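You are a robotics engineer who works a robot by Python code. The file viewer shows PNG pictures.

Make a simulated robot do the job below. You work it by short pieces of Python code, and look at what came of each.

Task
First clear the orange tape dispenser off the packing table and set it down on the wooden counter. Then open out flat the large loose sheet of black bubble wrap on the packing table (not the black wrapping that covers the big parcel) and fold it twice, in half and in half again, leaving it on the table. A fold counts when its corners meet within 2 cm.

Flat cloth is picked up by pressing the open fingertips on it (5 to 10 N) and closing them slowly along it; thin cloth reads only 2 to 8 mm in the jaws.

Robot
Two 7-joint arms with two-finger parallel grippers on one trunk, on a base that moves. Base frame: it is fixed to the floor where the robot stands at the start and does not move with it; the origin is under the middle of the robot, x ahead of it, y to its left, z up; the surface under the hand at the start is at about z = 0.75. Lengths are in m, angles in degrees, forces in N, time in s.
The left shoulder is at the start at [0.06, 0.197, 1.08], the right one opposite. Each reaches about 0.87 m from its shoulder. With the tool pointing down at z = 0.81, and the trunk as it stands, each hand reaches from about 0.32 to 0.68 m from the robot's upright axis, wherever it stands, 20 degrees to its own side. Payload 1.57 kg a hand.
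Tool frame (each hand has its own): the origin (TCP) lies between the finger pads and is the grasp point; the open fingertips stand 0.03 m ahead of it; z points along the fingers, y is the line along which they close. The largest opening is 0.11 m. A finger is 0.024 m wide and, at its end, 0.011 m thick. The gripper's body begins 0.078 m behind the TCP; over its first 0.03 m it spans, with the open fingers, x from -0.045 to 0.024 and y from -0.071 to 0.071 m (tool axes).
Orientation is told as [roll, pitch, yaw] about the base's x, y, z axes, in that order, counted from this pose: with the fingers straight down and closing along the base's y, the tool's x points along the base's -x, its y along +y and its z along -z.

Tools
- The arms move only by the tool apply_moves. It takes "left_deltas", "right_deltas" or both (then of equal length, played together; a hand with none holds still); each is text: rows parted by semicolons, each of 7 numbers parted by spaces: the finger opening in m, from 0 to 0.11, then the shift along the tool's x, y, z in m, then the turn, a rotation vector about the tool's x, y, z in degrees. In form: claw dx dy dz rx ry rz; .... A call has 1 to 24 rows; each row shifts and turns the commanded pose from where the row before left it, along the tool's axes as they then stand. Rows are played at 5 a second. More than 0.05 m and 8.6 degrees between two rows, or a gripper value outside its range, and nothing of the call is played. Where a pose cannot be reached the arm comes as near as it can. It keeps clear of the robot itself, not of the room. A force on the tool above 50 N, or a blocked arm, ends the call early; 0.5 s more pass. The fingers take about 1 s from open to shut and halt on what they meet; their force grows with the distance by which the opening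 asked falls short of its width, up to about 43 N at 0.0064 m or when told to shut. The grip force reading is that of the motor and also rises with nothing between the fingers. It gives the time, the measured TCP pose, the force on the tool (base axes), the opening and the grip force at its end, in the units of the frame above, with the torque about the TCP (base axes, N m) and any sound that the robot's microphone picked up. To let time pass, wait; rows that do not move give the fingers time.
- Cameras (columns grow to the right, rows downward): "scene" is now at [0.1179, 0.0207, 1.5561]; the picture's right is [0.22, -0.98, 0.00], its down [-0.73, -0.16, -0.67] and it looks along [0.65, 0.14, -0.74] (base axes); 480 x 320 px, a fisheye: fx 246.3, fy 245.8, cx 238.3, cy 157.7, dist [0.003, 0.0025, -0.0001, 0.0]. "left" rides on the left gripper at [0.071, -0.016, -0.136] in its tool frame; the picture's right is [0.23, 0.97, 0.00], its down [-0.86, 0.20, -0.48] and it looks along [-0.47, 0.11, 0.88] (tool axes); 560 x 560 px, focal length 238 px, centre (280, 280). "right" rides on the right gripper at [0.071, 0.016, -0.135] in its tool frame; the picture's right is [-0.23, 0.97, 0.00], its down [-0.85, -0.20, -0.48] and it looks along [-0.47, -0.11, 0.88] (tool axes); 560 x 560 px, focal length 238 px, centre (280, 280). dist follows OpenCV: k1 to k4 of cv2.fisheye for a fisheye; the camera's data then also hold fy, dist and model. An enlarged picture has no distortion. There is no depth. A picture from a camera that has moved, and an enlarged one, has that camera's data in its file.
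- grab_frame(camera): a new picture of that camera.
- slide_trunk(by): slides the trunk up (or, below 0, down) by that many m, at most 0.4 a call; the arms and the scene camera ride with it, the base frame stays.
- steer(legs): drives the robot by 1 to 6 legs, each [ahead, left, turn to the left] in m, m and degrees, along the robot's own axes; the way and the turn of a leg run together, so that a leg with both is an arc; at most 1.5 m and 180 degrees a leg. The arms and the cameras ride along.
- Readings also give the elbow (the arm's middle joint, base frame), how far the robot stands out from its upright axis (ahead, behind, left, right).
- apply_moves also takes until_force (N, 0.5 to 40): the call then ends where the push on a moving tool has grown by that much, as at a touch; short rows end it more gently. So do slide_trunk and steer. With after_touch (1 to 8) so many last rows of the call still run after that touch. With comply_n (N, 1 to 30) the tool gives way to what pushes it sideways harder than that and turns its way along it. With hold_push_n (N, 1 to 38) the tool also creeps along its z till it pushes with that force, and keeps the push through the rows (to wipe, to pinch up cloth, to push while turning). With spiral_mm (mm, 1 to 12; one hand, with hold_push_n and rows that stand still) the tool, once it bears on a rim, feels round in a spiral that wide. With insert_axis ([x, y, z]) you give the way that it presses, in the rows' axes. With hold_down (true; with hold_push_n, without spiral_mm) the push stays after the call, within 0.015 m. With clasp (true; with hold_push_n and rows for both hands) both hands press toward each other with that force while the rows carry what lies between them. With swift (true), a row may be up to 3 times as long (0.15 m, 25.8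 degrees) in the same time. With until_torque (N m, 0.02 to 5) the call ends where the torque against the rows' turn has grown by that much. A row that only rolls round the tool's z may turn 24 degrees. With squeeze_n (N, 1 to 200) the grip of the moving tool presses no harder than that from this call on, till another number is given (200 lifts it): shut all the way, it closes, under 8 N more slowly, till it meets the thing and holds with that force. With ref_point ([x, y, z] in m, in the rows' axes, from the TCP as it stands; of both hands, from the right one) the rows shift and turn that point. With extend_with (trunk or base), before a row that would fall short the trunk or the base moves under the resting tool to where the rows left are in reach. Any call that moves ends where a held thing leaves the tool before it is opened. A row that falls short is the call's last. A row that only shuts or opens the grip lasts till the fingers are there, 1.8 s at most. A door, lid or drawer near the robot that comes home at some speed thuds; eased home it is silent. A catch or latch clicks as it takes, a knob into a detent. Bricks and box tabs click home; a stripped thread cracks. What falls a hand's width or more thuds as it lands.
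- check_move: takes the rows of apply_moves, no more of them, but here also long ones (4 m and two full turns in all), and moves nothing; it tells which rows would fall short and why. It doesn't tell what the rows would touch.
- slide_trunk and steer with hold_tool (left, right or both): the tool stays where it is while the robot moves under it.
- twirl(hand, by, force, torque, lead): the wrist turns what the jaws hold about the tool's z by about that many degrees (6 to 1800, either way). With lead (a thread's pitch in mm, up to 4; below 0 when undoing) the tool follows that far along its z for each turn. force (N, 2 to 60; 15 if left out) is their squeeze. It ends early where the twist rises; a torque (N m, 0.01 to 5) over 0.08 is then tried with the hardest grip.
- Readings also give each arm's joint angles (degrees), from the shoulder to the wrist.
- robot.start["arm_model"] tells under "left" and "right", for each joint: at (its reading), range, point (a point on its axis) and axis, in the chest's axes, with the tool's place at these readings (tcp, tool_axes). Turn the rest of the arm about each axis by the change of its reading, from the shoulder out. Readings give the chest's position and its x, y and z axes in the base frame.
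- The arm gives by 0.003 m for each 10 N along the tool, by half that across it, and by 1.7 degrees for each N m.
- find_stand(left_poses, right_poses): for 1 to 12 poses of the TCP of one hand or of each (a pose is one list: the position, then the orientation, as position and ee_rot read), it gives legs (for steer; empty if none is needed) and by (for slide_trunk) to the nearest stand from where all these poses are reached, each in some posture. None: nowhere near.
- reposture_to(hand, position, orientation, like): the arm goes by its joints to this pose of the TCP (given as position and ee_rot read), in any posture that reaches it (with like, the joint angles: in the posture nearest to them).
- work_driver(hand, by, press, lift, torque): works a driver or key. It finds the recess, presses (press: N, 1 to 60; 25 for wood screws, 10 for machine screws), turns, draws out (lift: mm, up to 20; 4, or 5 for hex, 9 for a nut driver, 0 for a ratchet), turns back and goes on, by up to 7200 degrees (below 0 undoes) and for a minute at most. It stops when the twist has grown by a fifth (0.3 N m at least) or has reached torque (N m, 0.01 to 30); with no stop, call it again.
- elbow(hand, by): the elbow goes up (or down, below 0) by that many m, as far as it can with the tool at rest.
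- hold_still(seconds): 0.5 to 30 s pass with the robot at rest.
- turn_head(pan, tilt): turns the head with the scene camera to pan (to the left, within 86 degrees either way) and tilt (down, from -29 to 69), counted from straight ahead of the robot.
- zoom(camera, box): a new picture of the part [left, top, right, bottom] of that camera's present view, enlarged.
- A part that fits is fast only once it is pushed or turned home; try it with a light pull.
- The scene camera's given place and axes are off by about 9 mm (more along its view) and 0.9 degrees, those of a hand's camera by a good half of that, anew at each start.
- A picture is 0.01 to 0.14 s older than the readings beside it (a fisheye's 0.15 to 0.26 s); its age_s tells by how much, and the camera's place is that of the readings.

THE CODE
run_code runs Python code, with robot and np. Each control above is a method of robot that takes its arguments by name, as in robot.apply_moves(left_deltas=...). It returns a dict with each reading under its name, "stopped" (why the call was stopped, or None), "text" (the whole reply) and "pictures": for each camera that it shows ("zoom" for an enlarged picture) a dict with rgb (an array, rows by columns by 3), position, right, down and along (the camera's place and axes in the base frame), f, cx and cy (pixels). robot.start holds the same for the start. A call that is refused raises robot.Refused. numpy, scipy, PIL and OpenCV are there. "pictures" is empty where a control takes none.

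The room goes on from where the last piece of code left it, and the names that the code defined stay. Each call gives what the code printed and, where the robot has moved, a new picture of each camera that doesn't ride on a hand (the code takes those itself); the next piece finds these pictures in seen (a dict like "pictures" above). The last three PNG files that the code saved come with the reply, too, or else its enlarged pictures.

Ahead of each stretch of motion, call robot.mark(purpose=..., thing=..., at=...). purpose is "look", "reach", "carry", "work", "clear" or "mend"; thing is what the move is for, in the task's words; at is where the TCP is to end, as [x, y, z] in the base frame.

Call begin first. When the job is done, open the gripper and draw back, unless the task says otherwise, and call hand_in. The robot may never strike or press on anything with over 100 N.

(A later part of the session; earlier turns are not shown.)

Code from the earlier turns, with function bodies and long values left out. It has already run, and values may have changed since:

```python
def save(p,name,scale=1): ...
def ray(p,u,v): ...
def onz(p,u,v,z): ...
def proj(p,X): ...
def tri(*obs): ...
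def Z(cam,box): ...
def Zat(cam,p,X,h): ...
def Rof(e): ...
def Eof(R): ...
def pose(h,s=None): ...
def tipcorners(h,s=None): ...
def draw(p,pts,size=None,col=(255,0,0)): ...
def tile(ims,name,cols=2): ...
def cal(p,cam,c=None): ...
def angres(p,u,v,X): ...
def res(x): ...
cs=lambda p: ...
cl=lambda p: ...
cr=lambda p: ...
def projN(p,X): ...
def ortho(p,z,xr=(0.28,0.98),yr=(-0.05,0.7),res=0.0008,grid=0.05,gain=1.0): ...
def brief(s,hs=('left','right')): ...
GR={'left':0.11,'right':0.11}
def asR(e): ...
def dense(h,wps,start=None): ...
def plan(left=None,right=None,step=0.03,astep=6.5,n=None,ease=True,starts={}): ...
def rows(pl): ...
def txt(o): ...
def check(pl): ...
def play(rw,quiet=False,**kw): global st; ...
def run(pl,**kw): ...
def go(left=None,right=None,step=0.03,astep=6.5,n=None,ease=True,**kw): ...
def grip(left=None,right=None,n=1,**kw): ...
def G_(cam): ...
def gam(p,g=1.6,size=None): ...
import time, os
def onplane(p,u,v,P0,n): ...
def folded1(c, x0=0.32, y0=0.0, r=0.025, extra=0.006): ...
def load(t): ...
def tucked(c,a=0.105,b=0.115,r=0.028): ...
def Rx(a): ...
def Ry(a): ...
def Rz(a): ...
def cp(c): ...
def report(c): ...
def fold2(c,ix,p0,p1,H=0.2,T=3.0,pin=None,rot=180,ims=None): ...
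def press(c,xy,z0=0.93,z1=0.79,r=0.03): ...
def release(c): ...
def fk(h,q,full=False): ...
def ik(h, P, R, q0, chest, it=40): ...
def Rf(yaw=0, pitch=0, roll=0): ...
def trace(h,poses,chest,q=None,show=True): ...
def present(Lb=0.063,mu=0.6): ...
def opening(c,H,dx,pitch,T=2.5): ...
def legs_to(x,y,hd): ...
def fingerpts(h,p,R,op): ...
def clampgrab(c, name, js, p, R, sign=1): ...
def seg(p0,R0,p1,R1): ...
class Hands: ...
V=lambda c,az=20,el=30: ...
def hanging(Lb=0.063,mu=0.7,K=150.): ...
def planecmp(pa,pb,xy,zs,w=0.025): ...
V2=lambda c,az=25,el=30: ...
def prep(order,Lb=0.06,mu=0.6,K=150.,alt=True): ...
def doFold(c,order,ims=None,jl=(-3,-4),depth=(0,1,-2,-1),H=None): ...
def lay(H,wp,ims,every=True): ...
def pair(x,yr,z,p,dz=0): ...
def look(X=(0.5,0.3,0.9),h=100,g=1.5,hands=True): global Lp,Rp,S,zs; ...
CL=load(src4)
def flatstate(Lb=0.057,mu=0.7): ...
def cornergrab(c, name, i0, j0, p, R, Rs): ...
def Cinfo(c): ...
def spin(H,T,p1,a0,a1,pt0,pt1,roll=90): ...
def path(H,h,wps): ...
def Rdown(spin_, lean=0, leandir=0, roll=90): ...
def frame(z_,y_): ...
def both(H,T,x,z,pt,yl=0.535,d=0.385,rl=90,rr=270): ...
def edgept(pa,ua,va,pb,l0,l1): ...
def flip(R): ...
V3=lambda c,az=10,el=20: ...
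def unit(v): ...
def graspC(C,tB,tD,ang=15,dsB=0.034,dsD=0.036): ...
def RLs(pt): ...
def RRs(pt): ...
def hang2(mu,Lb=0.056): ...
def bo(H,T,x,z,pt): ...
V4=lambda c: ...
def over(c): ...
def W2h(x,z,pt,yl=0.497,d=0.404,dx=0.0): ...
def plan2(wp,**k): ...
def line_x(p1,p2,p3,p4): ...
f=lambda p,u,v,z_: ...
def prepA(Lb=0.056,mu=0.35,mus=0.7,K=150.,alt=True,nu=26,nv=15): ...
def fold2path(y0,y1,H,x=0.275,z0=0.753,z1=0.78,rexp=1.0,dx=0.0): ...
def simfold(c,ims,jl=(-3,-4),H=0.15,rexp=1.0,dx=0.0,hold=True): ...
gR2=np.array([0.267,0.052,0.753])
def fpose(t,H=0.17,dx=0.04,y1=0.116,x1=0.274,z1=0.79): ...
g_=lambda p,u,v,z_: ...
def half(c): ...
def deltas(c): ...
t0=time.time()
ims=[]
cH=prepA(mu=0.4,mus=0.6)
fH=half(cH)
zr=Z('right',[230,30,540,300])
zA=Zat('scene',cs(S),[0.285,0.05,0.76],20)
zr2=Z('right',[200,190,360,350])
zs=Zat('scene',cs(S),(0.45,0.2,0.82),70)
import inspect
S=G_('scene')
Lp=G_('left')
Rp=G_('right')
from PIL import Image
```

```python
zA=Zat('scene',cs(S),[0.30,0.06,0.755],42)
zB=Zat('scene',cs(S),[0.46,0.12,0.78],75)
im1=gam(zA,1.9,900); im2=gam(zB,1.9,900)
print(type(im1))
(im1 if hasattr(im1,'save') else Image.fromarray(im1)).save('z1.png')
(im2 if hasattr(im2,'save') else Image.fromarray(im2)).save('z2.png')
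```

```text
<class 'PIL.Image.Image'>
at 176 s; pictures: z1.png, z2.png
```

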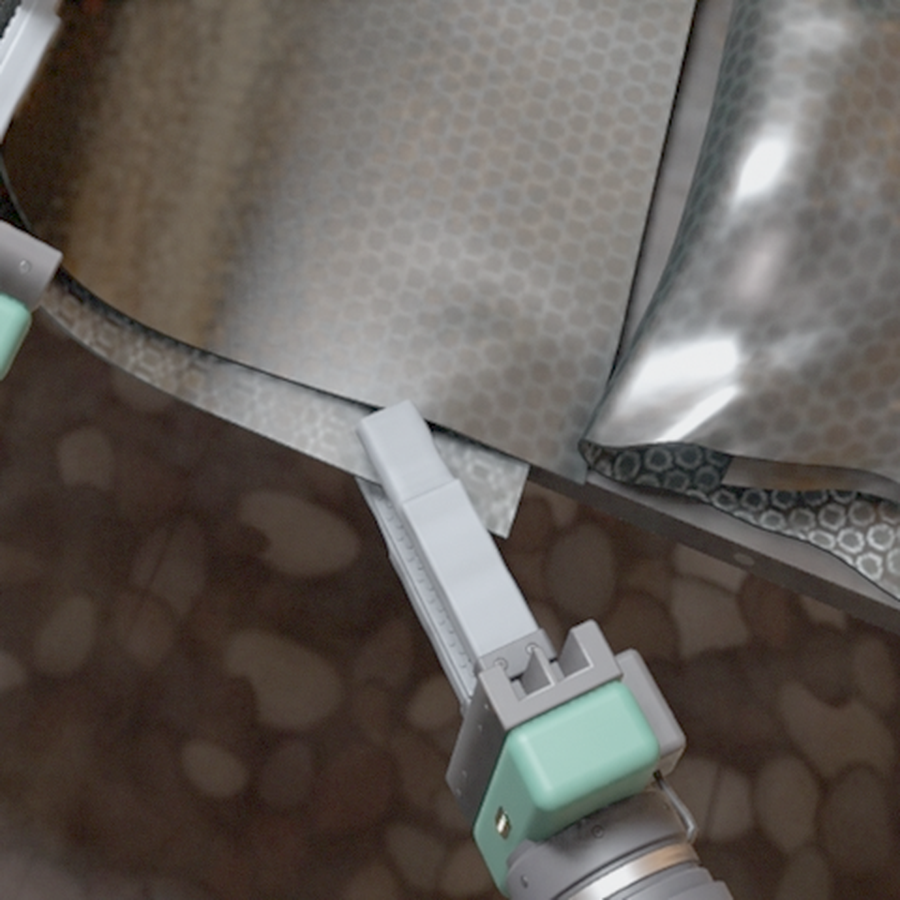

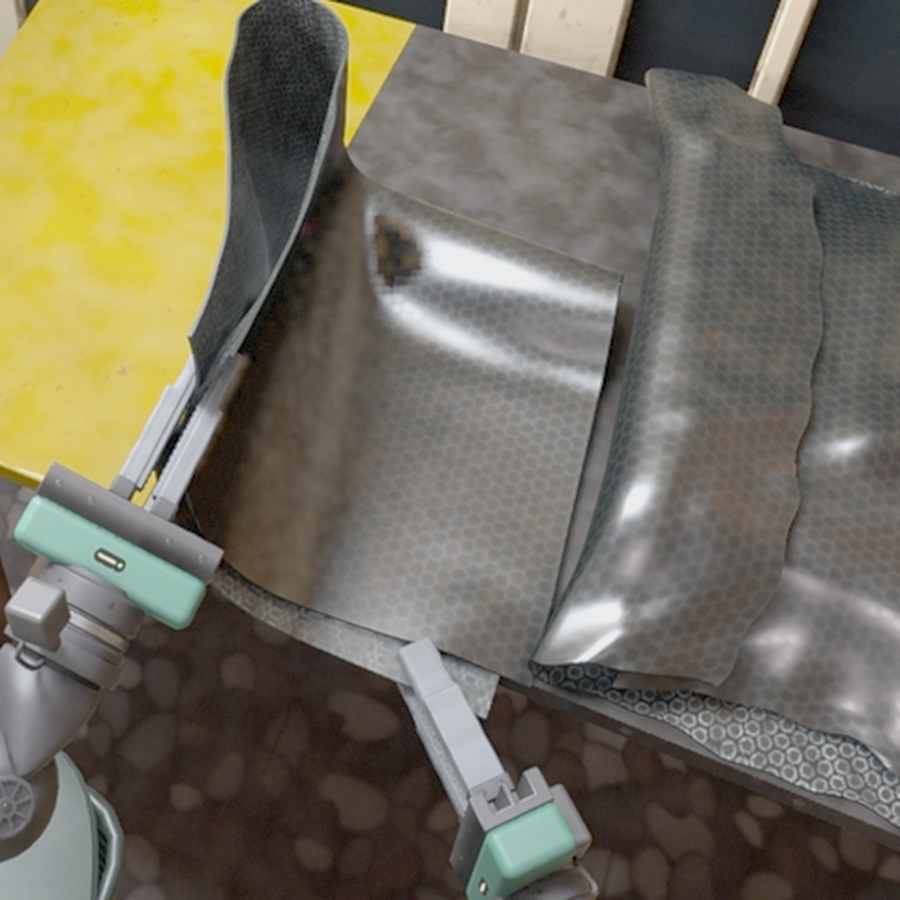

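```python
q=480/900
cA=cs(zA); cB=cs(zB)
def P(c,u,v,z): return np.round(onz(c,u*q,v*q,z),4)
for nm,uv,z in [('A',(508,537),0.75),('B',(585,485),0.757),('L1 edge a',(200,411),0.752),('L1 edge b',(355,476),0.752),('L1 side',(528,464),0.752),
 ('L2 edge a',(215,353),0.758),('L2 edge b',(370,404),0.757),('L2 edge c',(500,451),0.757),('L2 side a',(612,370),0.757),('L2 side b',(655,185),0.757),('L2 side c',(693,5),0.76),('parcel corner',(582,445),0.765),('table edge',(640,497),0.75)]:
    print(nm,P(cA,*uv,z))
print('far right',P(cB,622,277,0.80),P(cB,622,277,0.79), P(cB,600,385,0.775))
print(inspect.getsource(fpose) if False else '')
for t in np.linspace(0,1,13):
    p,R=fpose(t)[:2]; print(round(t,2),np.round(p,3),np.round(Eof(R),1))
```

```text
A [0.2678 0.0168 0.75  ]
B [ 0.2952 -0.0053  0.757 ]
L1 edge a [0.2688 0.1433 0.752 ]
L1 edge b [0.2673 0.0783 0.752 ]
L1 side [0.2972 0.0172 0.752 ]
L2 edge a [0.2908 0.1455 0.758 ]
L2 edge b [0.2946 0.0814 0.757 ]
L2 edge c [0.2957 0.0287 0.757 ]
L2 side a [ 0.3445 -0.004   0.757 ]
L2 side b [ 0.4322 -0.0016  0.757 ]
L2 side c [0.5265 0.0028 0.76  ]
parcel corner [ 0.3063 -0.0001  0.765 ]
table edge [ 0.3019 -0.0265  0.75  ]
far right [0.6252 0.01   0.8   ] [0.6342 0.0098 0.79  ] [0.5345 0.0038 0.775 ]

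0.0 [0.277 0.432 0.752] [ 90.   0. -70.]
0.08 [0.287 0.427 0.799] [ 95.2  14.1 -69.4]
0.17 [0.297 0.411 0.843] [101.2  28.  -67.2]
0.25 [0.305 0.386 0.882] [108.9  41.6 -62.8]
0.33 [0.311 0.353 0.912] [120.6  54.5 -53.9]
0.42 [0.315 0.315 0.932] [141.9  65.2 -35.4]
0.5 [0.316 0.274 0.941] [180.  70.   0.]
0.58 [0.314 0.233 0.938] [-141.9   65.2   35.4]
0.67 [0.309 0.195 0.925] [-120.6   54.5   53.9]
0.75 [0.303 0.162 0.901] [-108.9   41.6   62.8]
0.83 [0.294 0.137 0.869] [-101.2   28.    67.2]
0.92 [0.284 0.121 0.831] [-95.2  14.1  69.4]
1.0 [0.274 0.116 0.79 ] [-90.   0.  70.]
at 176 s; pictures: none, as the robot has not moved
```

```python
import os
print(os.cpu_count())
print(CL, getattr(CL,'__file__',None))
try:
    print(open(CL.__file__).read())
except Exception as e: print(e)
```

```text
2
<module 'clm'> None
module 'clm' has no attribute '__file__'
at 176 s; pictures: none, as the robot has not moved
```

```python
print([k for k in dir(CL) if not k.startswith('__')])
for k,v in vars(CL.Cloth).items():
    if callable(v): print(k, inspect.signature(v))
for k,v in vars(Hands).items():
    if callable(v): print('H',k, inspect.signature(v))
for k,v in vars(cH).items():
    print(k, (v.shape if hasattr(v,'shape') else v) if not isinstance(v,(list,dict)) else (type(v),len(v)))
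import dis
print(type(fH))
import shutil
print(shutil.which('gcc'),shutil.which('cc'),shutil.which('g++'))
for m in ['numba','mujoco','jax','torch','cffi','ctypes']:
    try:
        __import__(m); print(m,'ok')
    except Exception as e: print(m,'no')
print(os.listdir('.'))
```

```text
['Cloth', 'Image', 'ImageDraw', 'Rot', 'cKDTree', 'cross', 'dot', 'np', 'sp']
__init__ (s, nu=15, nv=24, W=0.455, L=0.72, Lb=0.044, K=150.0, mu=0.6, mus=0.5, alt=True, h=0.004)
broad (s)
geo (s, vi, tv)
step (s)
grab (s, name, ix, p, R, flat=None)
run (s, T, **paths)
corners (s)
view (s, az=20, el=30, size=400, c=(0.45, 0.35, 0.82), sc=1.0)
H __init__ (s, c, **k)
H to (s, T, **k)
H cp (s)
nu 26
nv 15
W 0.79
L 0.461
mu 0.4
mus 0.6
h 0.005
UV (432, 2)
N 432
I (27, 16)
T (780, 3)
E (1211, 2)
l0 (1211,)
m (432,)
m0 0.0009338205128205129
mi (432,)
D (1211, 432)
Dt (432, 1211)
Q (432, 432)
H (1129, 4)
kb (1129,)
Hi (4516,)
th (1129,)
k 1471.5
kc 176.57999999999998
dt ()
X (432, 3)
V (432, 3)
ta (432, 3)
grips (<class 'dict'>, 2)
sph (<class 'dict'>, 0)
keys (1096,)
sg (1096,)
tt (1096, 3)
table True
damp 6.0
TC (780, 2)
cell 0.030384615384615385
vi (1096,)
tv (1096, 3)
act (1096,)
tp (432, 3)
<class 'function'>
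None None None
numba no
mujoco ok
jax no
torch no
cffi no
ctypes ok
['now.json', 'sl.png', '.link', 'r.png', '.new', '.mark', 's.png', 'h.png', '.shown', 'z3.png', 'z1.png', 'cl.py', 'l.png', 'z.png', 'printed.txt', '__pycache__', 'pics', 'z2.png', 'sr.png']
at 176 s; pictures: none, as the robot has not moved
```

```python
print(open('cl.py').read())
print(cH.grips.keys(), {k:(type(v), list(v.keys()) if isinstance(v,dict) else len(v)) for k,v in cH.grips.items()})
print(cH.corners())
```

```text
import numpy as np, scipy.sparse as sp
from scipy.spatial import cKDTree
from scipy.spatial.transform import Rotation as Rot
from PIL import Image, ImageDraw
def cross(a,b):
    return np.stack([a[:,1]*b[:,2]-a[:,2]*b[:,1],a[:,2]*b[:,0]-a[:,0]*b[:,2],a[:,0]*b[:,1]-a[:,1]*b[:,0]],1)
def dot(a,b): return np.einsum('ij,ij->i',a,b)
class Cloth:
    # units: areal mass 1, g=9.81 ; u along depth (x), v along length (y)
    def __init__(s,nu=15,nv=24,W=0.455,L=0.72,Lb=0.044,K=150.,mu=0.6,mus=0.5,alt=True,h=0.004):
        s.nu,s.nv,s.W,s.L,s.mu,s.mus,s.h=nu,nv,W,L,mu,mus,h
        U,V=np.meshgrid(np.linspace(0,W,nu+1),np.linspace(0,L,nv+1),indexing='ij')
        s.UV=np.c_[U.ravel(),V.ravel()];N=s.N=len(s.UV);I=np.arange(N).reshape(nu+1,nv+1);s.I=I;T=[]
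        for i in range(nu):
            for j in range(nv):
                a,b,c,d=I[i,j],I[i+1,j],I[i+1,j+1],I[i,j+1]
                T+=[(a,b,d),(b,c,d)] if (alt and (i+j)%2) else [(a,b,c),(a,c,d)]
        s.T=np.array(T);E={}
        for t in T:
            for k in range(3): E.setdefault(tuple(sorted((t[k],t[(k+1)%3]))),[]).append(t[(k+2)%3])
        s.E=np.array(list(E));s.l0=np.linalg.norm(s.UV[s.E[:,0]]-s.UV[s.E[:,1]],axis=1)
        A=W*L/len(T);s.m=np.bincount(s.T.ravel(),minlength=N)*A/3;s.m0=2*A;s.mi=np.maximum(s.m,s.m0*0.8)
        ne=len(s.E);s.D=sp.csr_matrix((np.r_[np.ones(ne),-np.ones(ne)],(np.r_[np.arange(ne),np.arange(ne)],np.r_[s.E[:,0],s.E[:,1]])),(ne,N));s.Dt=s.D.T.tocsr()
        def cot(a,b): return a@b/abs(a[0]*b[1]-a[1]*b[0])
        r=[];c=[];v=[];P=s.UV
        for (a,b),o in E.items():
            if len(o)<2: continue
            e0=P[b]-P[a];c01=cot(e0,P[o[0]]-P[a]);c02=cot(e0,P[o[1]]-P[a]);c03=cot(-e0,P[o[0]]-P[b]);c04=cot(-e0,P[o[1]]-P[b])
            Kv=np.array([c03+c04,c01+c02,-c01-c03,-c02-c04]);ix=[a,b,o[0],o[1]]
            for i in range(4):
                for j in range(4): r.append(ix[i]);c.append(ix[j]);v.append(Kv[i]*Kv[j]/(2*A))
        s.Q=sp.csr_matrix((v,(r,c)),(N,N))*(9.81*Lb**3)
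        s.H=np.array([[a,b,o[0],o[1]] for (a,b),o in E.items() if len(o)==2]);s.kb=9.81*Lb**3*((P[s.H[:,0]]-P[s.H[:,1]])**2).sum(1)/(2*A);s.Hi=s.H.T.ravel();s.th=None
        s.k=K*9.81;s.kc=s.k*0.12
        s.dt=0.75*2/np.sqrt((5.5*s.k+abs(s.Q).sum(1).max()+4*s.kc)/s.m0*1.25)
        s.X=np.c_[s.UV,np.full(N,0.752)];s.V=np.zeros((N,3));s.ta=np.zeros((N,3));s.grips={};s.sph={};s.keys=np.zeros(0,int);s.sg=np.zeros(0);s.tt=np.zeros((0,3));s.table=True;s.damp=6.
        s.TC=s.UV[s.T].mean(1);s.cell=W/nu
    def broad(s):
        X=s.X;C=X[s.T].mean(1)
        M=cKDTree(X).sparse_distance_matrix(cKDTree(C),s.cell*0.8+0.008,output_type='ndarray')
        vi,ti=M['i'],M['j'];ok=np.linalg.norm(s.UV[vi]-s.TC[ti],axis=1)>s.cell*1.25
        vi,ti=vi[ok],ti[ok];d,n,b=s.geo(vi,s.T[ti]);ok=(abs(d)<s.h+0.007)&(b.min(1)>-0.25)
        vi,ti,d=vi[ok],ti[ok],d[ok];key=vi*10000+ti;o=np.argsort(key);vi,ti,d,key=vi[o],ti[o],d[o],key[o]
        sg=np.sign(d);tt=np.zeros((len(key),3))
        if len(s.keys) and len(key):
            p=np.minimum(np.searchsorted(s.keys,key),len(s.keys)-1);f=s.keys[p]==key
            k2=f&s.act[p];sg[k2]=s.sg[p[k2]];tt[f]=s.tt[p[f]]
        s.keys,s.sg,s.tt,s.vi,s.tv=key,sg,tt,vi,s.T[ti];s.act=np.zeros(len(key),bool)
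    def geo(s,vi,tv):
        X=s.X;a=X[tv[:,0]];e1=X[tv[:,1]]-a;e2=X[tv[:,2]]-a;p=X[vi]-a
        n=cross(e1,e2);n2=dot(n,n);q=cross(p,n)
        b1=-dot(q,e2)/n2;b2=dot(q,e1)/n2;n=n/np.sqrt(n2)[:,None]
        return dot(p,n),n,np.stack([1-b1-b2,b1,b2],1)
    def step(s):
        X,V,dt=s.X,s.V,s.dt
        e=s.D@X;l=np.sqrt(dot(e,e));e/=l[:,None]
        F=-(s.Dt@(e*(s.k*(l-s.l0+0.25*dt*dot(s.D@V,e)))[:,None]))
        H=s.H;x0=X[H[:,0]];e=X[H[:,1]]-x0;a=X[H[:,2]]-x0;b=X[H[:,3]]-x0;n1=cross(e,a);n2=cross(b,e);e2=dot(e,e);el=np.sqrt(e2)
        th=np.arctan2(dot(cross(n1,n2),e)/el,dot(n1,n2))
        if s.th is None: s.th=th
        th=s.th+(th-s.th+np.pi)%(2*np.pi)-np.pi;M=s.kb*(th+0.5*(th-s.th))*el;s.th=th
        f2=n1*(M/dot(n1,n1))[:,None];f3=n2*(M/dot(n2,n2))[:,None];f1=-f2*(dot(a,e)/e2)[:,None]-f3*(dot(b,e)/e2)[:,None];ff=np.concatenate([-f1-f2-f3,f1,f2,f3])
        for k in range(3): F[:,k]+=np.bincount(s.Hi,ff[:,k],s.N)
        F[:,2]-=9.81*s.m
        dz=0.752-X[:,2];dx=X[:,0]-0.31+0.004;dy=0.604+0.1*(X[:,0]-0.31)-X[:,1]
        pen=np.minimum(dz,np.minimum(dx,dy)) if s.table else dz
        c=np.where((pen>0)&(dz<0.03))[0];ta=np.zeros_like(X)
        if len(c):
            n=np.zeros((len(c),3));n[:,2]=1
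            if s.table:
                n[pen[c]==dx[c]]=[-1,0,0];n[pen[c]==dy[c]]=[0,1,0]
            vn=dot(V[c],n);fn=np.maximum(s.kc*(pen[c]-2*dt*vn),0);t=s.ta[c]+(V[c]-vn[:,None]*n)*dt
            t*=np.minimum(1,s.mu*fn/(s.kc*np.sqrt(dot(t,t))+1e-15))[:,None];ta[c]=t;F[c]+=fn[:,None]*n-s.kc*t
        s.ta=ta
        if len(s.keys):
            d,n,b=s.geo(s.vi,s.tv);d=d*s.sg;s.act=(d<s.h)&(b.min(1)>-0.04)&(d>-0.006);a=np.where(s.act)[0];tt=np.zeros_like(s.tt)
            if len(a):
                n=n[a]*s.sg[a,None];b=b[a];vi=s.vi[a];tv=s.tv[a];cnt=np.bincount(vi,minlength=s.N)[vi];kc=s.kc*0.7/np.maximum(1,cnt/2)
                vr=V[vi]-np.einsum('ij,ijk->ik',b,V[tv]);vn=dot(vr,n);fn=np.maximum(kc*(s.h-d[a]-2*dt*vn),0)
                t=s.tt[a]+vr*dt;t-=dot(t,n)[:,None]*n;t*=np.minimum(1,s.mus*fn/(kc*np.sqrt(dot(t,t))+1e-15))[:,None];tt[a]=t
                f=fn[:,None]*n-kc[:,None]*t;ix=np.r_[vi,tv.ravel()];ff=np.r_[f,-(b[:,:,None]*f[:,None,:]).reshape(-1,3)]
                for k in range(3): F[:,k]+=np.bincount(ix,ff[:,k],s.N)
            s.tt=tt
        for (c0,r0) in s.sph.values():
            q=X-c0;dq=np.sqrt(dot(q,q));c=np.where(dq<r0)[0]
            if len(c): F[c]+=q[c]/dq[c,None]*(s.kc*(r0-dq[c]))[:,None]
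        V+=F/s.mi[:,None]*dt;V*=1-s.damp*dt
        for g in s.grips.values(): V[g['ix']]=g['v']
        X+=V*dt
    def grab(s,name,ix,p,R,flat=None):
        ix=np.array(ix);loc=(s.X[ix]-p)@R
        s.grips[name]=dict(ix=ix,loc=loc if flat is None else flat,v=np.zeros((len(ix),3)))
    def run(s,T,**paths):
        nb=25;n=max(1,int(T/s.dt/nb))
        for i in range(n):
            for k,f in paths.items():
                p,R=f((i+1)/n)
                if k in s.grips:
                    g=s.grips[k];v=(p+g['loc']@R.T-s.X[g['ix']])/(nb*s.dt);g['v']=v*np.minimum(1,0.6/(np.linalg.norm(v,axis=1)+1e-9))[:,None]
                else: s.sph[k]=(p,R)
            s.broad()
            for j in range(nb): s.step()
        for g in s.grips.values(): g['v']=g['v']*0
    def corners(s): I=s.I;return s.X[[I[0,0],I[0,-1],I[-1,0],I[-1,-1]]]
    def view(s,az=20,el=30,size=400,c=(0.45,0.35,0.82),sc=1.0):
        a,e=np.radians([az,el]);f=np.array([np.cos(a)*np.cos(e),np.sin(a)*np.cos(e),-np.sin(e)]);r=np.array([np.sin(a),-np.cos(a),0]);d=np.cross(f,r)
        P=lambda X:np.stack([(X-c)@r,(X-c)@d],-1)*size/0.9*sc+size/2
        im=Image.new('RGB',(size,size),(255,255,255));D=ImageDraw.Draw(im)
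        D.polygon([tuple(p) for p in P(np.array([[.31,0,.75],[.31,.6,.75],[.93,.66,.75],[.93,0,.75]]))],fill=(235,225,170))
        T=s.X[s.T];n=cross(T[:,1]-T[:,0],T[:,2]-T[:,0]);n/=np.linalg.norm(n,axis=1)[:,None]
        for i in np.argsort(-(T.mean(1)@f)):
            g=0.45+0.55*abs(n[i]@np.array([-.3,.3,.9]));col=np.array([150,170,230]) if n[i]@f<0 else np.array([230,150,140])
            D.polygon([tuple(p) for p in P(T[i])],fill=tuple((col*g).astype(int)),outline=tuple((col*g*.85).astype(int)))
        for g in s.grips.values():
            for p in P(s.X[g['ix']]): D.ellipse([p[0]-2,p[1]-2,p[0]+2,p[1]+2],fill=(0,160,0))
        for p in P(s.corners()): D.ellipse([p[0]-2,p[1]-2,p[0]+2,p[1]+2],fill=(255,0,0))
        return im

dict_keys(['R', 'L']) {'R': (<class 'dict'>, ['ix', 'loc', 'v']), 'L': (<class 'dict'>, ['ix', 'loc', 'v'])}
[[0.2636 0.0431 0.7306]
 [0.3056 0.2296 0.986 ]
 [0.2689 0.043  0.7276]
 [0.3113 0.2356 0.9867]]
at 176 s; pictures: none, as the robot has not moved
```

```python
import copy,time
def cn(c):
    I=c.I
    return c.X[[I[0,0],I[-1,0],I[-1,-1],I[0,-1]]]
print(np.round(cH.corners(),4))
c=copy.deepcopy(cH)
print({k:(g['ix'],np.round(c.X[g['ix']],3)) for k,g in c.grips.items()})
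t0=time.time()
ims=[c.view(az=20,el=35,sc=1.4,c=(0.45,0.2,0.82))]
del c.grips['R']
c.mus=0.3;c.mu=0.3
c.run(1.0)
print(time.time()-t0,np.round(c.corners(),4))
ims.append(c.view(az=20,el=35,sc=1.4,c=(0.45,0.2,0.82)))
ims.append(c.view(az=0,el=0,sc=1.4,c=(0.45,0.2,0.82)))
ims.append(c.view(az=90,el=10,sc=1.4,c=(0.45,0.2,0.82)))
tile(ims,'z1.png')
```

```text
[[0.2636 0.0431 0.7306]
 [0.3056 0.2296 0.986 ]
 [0.2689 0.043  0.7276]
 [0.3113 0.2356 0.9867]]
{'R': (array([  0,   1,  16,  17, 400, 401, 416, 417]), array([[0.264, 0.043, 0.731],
       [0.263, 0.074, 0.731],
       [0.291, 0.043, 0.744],
       [0.29 , 0.074, 0.745],
       [0.296, 0.043, 0.741],
       [0.296, 0.074, 0.741],
       [0.269, 0.043, 0.728],
       [0.269, 0.074, 0.728]])), 'L': (array([ 13,  12,  29,  28, 413, 412, 429, 428]), array([[0.302, 0.235, 0.926],
       [0.302, 0.243, 0.896],
       [0.329, 0.221, 0.922],
       [0.329, 0.23 , 0.893],
       [0.335, 0.225, 0.923],
       [0.335, 0.233, 0.894],
       [0.307, 0.237, 0.927],
       [0.307, 0.246, 0.897]]))}
3.6628963947296143 [[ 0.3053 -0.0196  0.7595]
 [ 0.3068  0.2323  0.986 ]
 [ 0.2758  0.0106  0.7393]
 [ 0.3124  0.2406  0.9861]]
at 176 s; pictures: z1.png
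```

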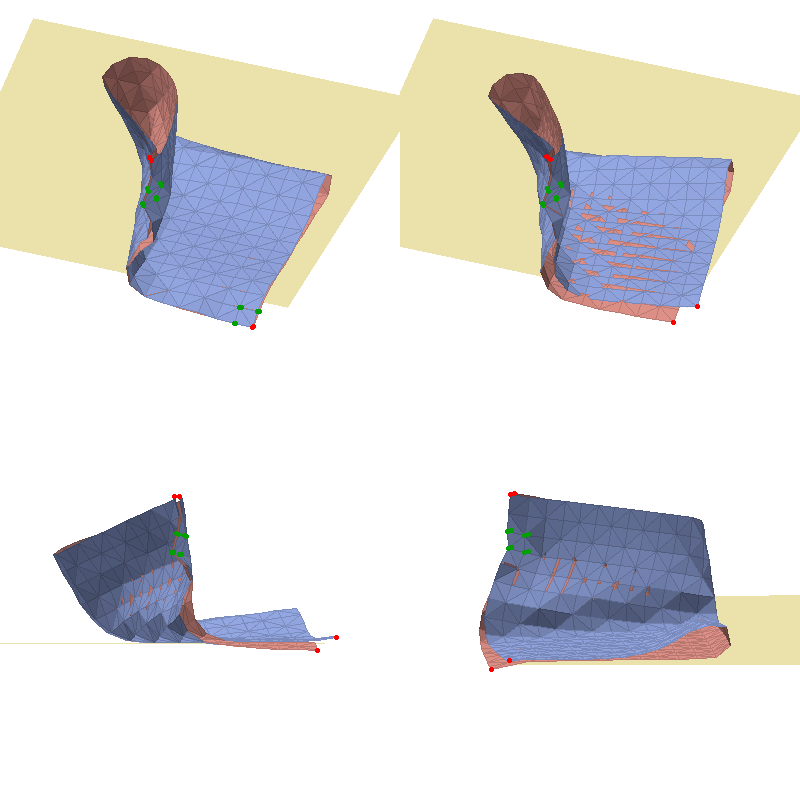

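```python
c0=copy.deepcopy(c)
def rep(c,tag=''):
    B,C,A,D=c.corners()
    P=dict(A=A,B=B,C=C,D=D)
    s=' '.join(f"{k}({(v-A)[0]*1e3:.0f},{(v-A)[1]*1e3:.0f},{(v-A)[2]*1e3:.0f})" for k,v in P.items() if k!='A')
    M=np.array([A,B,C,D]);d=np.linalg.norm(M[:,None]-M[None],axis=2);d2=np.linalg.norm(M[:,None,:2]-M[None,:,:2],axis=2)
    print(tag,'A',np.round(A,3),s,'max3d %.0f max2d %.0f'%(d.max()*1e3,d2.max()*1e3),'top %.3f'%(c.X[:,2].max()-0.75))
def views(c,cen=(0.45,0.15,0.79),sc=1.7):
    return [c.view(az=20,el=35,sc=sc,c=cen),c.view(az=0,el=0,sc=sc,c=cen),c.view(az=90,el=0,sc=sc,c=cen),c.view(az=0,el=89,sc=sc,c=cen)]
def fin(c,T=2.0,t0=7/12,**kw):
    ix=c.grips['L']['ix'];p,R=fpose(t0,**kw)[:2]
    c.grab('L',ix,p,R)
    c.run(T,L=lambda s:fpose(t0+(1-t0)*s,**kw)[:2])
c=copy.deepcopy(c0)
fin(c,y1=0.085,z1=0.775);rep(c,'held')
c.run(0.5);rep(c,'held')
ims=views(c)
c1=copy.deepcopy(c)
del c.grips['L'];c.run(1.5);rep(c,'free')
ims+=views(c)
tile(ims,'z1.png',cols=4)
```

```text
held A [ 0.276 -0.005  0.734] B(26,-31,42) C(-8,39,72) D(-2,39,76) max3d 85 max2d 77 top 0.098
held A [ 0.276 -0.004  0.734] B(26,-31,42) C(-9,38,69) D(-2,39,76) max3d 85 max2d 77 top 0.094
free A [ 0.277 -0.005  0.731] B(25,-31,44) C(-12,39,26) D(-28,77,32) max3d 120 max2d 120 top 0.087
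at 176 s; pictures: z1.png
```

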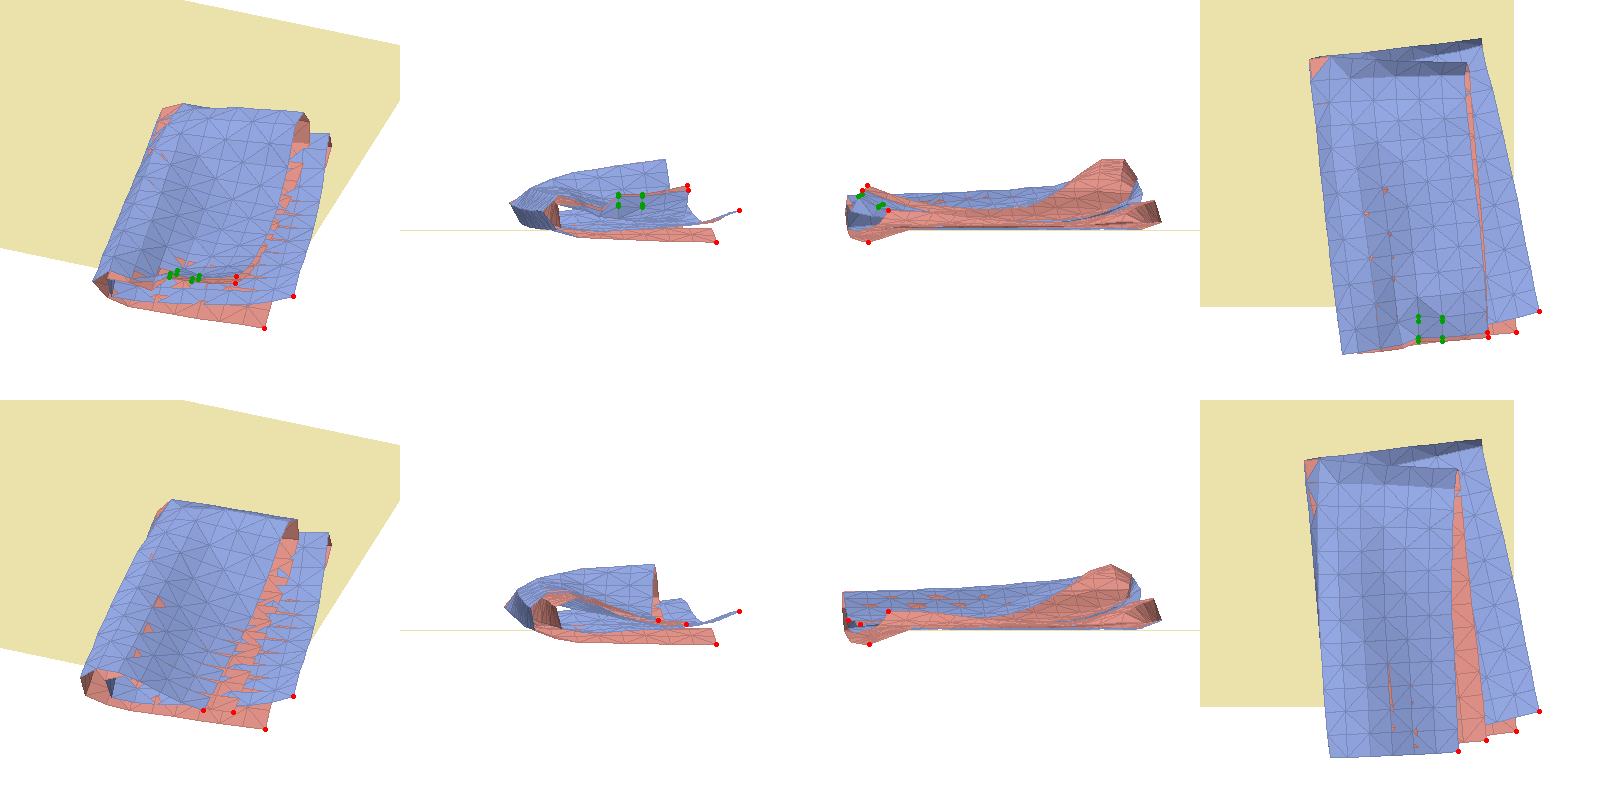

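```python
pv=[k for k,v in globals().items() if isinstance(v,dict) and 'rgb' in v]
print(pv)
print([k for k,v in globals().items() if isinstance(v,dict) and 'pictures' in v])
print(list(robot.start['pictures'].keys()))
```

```text
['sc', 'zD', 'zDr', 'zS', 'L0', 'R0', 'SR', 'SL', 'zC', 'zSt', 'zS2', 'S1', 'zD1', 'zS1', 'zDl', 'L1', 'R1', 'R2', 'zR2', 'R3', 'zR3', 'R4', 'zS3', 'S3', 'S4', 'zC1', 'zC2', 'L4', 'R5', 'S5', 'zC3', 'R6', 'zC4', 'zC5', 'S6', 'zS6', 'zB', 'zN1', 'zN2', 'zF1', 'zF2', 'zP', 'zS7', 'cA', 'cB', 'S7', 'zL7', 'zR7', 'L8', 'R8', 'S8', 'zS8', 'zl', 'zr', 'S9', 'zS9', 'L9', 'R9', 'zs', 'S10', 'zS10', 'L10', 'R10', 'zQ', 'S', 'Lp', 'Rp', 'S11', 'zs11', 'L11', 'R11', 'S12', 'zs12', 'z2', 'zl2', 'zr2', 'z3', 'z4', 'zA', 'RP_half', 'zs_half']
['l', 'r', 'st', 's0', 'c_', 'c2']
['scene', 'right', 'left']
at 176 s; pictures: none, as the robot has not moved
```

```python
names=['zS6','zS7','zS8','zS9','zS10','zs11','zs12','zs_half','zs']
tile([gam(globals()[n],1.8,520) for n in names],'z1.png',cols=3)
```

```text
at 176 s; pictures: z1.png
```

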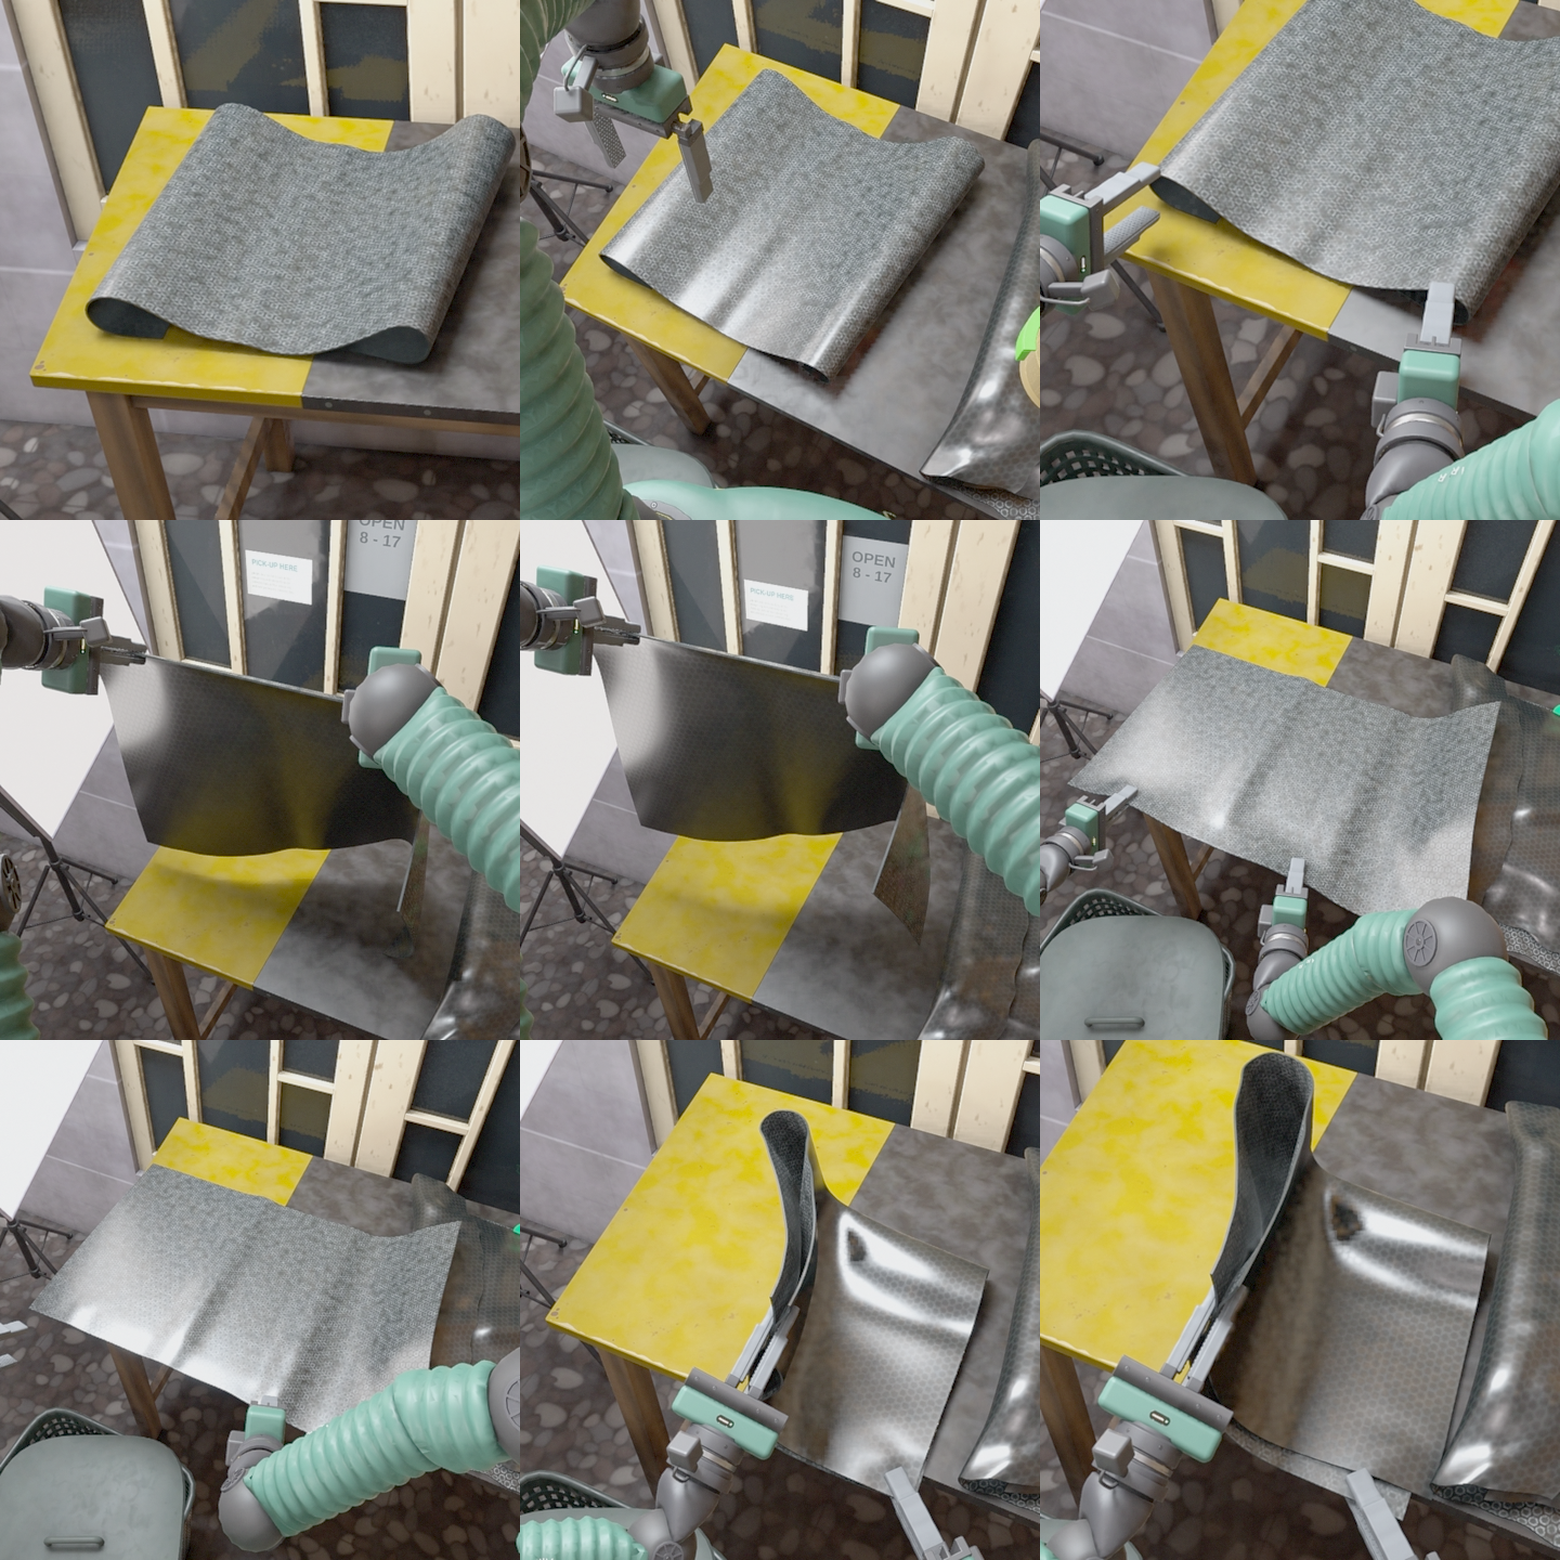

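```python
for mu,mus in [(0.3,0.5),(0.3,0.8),(0.5,0.5),(0.6,1.0),(1.0,1.0)]:
    c=copy.deepcopy(cH);del c.grips['R'];c.mu=mu;c.mus=mus
    c.run(1.0);rep(c,f'mu{mu} mus{mus}')
t0=time.time()
r_=prepA();print(type(r_),time.time()-t0)
cF=r_ if not isinstance(r_,tuple) else r_[0]
rep(cF);print(cF.grips.keys())
tile(views(cF,cen=(0.45,0.27,0.78),sc=1.4),'z1.png',cols=4)
```

```text
mu0.3 mus0.5 A [0.277 0.007 0.74 ] B(9,-12,7) C(29,225,246) D(35,234,246) max3d 343 max2d 247 top 0.236
mu0.3 mus0.8 A [0.277 0.007 0.74 ] B(2,-6,6) C(29,225,246) D(34,235,245) max3d 342 max2d 244 top 0.236
mu0.5 mus0.5 A [0.267 0.036 0.737] B(11,-17,11) C(39,195,249) D(45,201,250) max3d 325 max2d 220 top 0.237
mu0.6 mus1.0 A [0.266 0.041 0.736] B(-1,-5,5) C(40,189,251) D(46,195,251) max3d 321 max2d 205 top 0.237
mu1.0 mus1.0 A [0.266 0.042 0.735] B(-1,-5,5) C(40,187,251) D(46,194,251) max3d 321 max2d 204 top 0.237
<class 'clm.Cloth'> 3.109610080718994
 A [0.269 0.043 0.728] B(-5,0,3) C(-5,461,4) D(-0,461,1) max3d 461 max2d 461 top 0.053
dict_keys([])
at 176 s; pictures: z1.png
```

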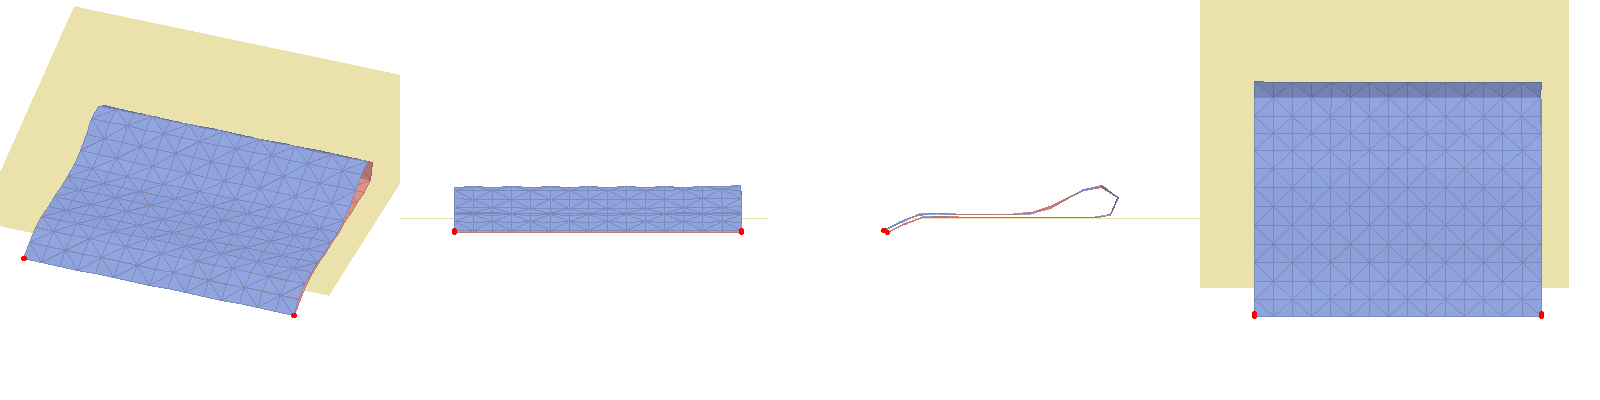

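```python
src='''
import numpy as np, copy
def Rxm(a):
    a=np.radians(a);return np.array([[1,0,0],[0,np.cos(a),-np.sin(a)],[0,np.sin(a),np.cos(a)]])
def both(c,ii,jj):
    I=c.I;return [I[i,j] for i in ii for j in jj]+[I[c.nu-i,j] for i in ii for j in jj]
def clampflat(c,name,ii,jj,p):
    # clamp both layers flat and level, corners in line
    ix=both(c,ii,jj);n=len(ix)//2;uv=c.UV[ix[:n]];m=uv.mean(0)
    loc=np.r_[np.c_[uv-m,np.full(n,c.h/2)],np.c_[uv-m,np.full(n,-c.h/2)]]
    q=np.array([p[0]+m[0],p[1]+m[1],p[2]])
    c.grab(name,ix,q,np.eye(3),flat=loc);return q
def foldpath(p0,p1,H=0.17,dx=0.04,a1=180):
    def f(t):
        s=(1-np.cos(np.pi*t))/2;p=p0+(p1-p0)*s;p[2]+=H*np.sin(np.pi*t);p[0]+=dx*np.sin(np.pi*t)
        return p,Rxm(a1*t)
    return f
'''
open('h2.py','w').write(src);exec(src)
def setup(c,x0=0.268,y0=0.043):
    qR=clampflat(c,'R',[0,1],[0,1],[x0,y0,0.7545]);qL=clampflat(c,'L',[0,1],[c.nv-3,c.nv-2],[x0,y0,0.7545])
    c.run(0.4,R=lambda t:(qR,np.eye(3)),L=lambda t:(qL,np.eye(3)));return qR,qL
c=copy.deepcopy(cF);c.mu=0.35;c.mus=0.35
qR,qL=setup(c);cG=copy.deepcopy(c)
p1=np.array([qL[0],0.043+(0.043+0.461-qL[1]),0.766])
c.run(3.0,L=foldpath(qL,p1));c.run(0.4);rep(c,'held');ims=views(c);cHeld=copy.deepcopy(c)
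del c.grips['R'];c.run(0.8);rep(c,'R off')
del c.grips['L'];c.run(1.2);rep(c,'free');ims+=views(c)
tile(ims,'z1.png',cols=4)
```

```text
held A [0.268 0.043 0.752] B(0,0,5) C(-1,0,10) D(2,-0,15) max3d 15 max2d 3 top 0.084
R off A [0.269 0.044 0.735] B(3,-8,10) C(-2,-1,23) D(1,-2,30) max3d 30 max2d 8 top 0.083
free A [0.27  0.044 0.733] B(5,-10,11) C(5,-6,21) D(-12,37,26) max3d 52 max2d 50 top 0.089
at 176 s; pictures: z1.png
```

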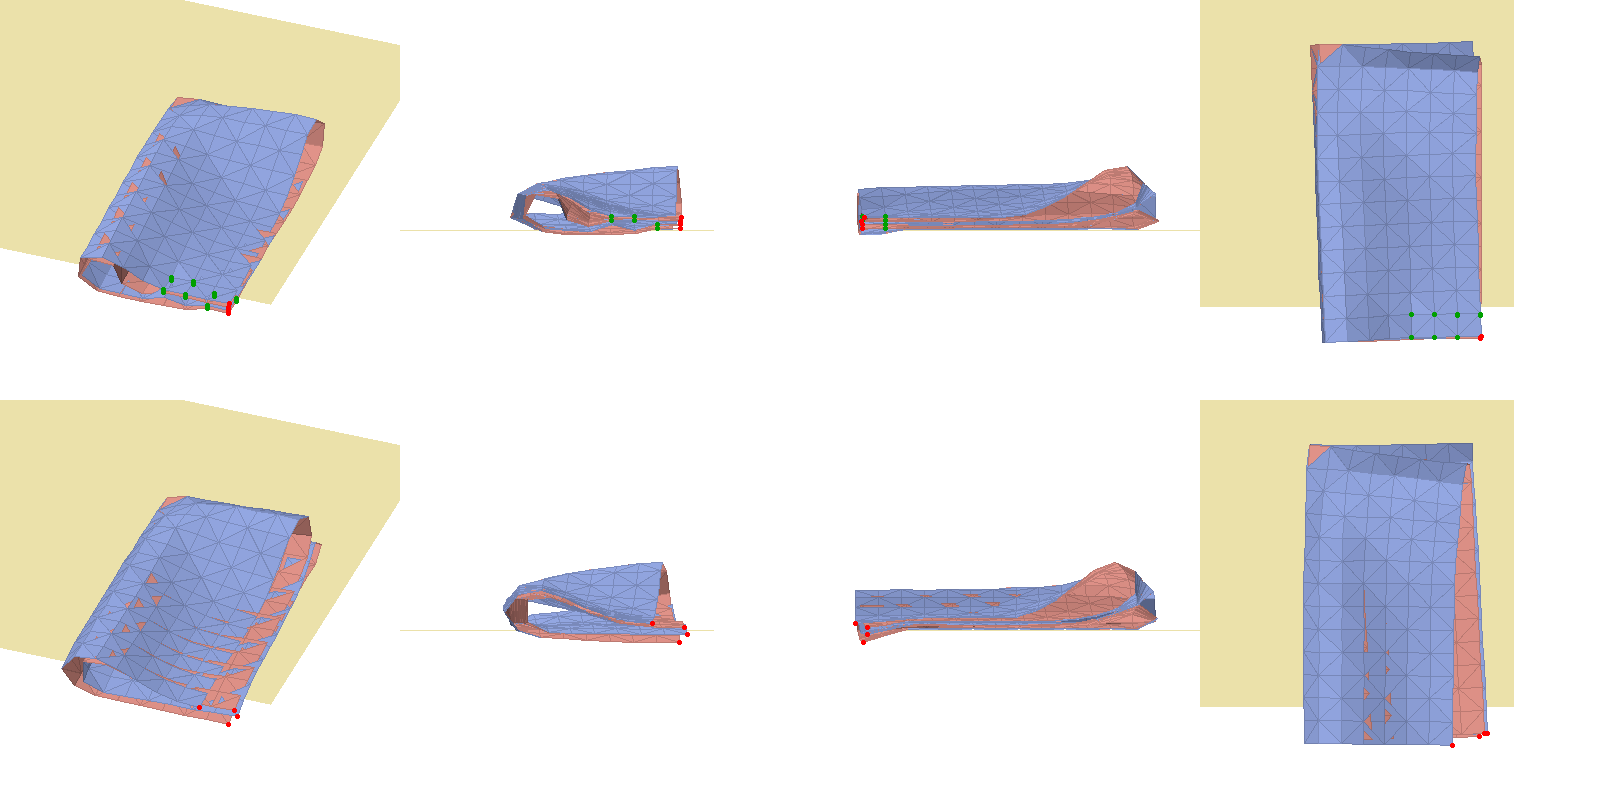

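```python
c=copy.deepcopy(cG)
p1=np.array([qL[0],0.043+(0.043+0.461-qL[1]),0.79]);f=foldpath(qL,p1)
c.run(2.0,L=lambda s:f(s*7/12));c.run(0.3);rep(c,'half held')
del c.grips['R'];c.run(0.8);rep(c,'half, R off')
c.run(2.0,L=lambda s:f((1-s)*7/12));c.run(0.5);rep(c,'unrolled');ims=views(c,cen=(0.45,0.27,0.78),sc=1.4)
tile(ims,'z1.png',cols=4)
wp=[(fpose(t)[0],fpose(t)[1],0.0) for t in np.arange(6,-1,-1)/12]
print(GR)
pl=plan(left=wp,right=[(*pose('right'),0.04)],step=0.022,astep=6.0)
print(type(pl), pl if isinstance(pl,dict) and len(str(pl))<3000 else str(pl)[:3000])
print(check(pl))
```

```text
half held A [0.268 0.043 0.752] B(0,0,5) C(39,200,263) D(39,208,263) max3d 338 max2d 212 top 0.265
half, R off A [0.277 0.025 0.735] B(11,-13,13) C(28,216,279) D(29,226,279) max3d 361 max2d 240 top 0.265
unrolled A [0.277 0.043 0.737] B(-1,-0,5) C(-10,460,15) D(-10,460,10) max3d 461 max2d 461 top 0.052
{'left': np.float64(0.0), 'right': 0.02}
Traceback (most recent call last):
  File "code110", line 10, in <module>
    pl=plan(left=wp,right=[(*pose('right'),0.04)],step=0.022,astep=6.0)
  File "code12", line 20, in plan
    seg=np.max([np.maximum(np.linalg.norm(np.diff(P,axis=0),axis=1)/step,np.degrees((R[:-1].inv()*R[1:]).magnitude())/astep) for P,R,G in D.values()],axis=0)
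ValueError: setting an array element with a sequence. The requested array has an inhomogeneous shape after 1 dimensions. The detected shape was (2,) + inhomogeneous part.
at 176 s; pictures: z1.png
```

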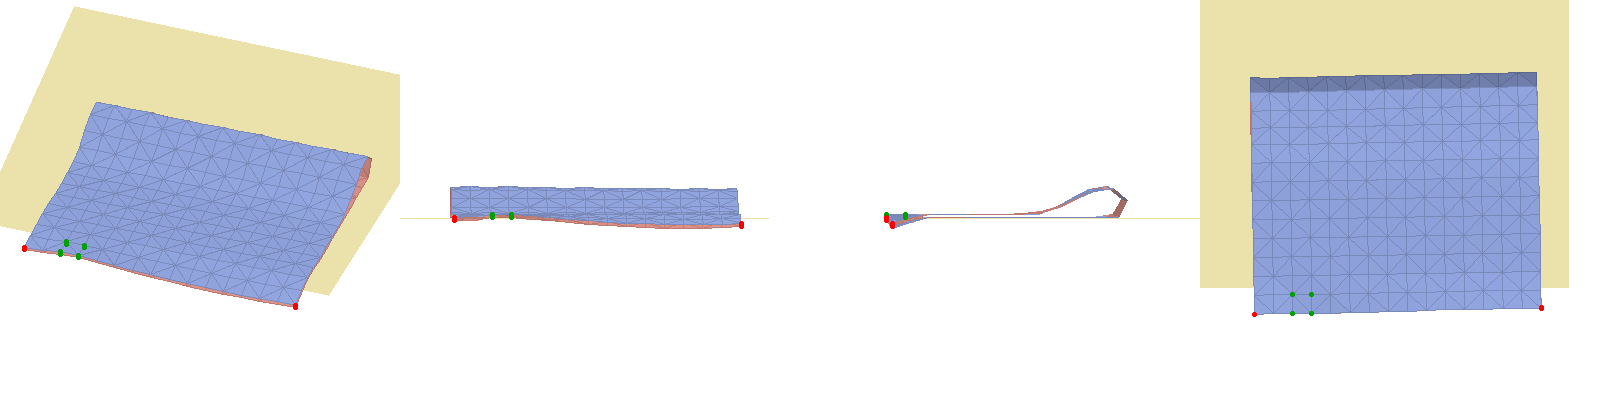

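```python
ts=np.arange(6,-1,-1)/12
wl=[(fpose(t)[0]+np.array([0,0.02*(1-t/(7/12)),0.001*(t==0)]),fpose(t)[1],0.0) for t in ts]
pr,Rr=pose('right')
wr=[(pr,Rr,0.04) for t in ts]
pl=plan(left=wl,right=wr,step=0.022,astep=6.0)
ck=check(pl);print(ck)
```

```text
22 rows: every row is in reach
{'stopped': None, 'text': 'every row is in reach', 'every row is in reach': '', 'pictures': {}}
at 176 s; pictures: scene
```

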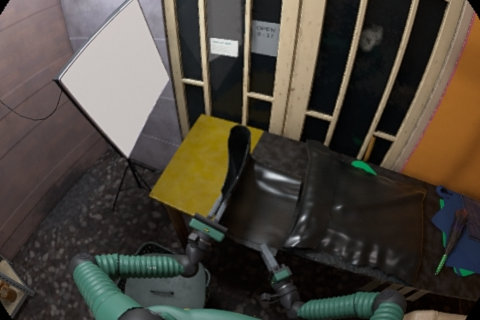

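```python
robot.mark(purpose='mend',thing='black bubble wrap sheet',at=[float(v) for v in wl[-1][0]])
run(pl)
look((0.45,0.28,0.76),95)
```

```text
t 181.1 stopped None
left [0.277, 0.4489, 0.753] [90.0, 0.1, -70.0] F [-0.1, -0.1, 1.4] open 0.0062 grip 27.4 J [104.6, 119.6, 43.2, 101.2, 105.0, 51.6, 42.2]
right [0.2686, 0.0525, 0.7521] [90.4, 0.0, -45.0] F [0.1, 0.1, 0.4] open 0.0404 grip 0.1 J [29.0, 109.3, 34.2, 102.1, -67.5, -66.9, 49.1]
left joints allow a turn about the tool's z of: [260.0, -130.0] | right joints allow a turn about the tool's z of: [130.0, -260.0] | robot x, y, heading: [-0.2095, -0.0128, 0.1]
at 181 s; pictures: scene, z2.png, z1.png
```

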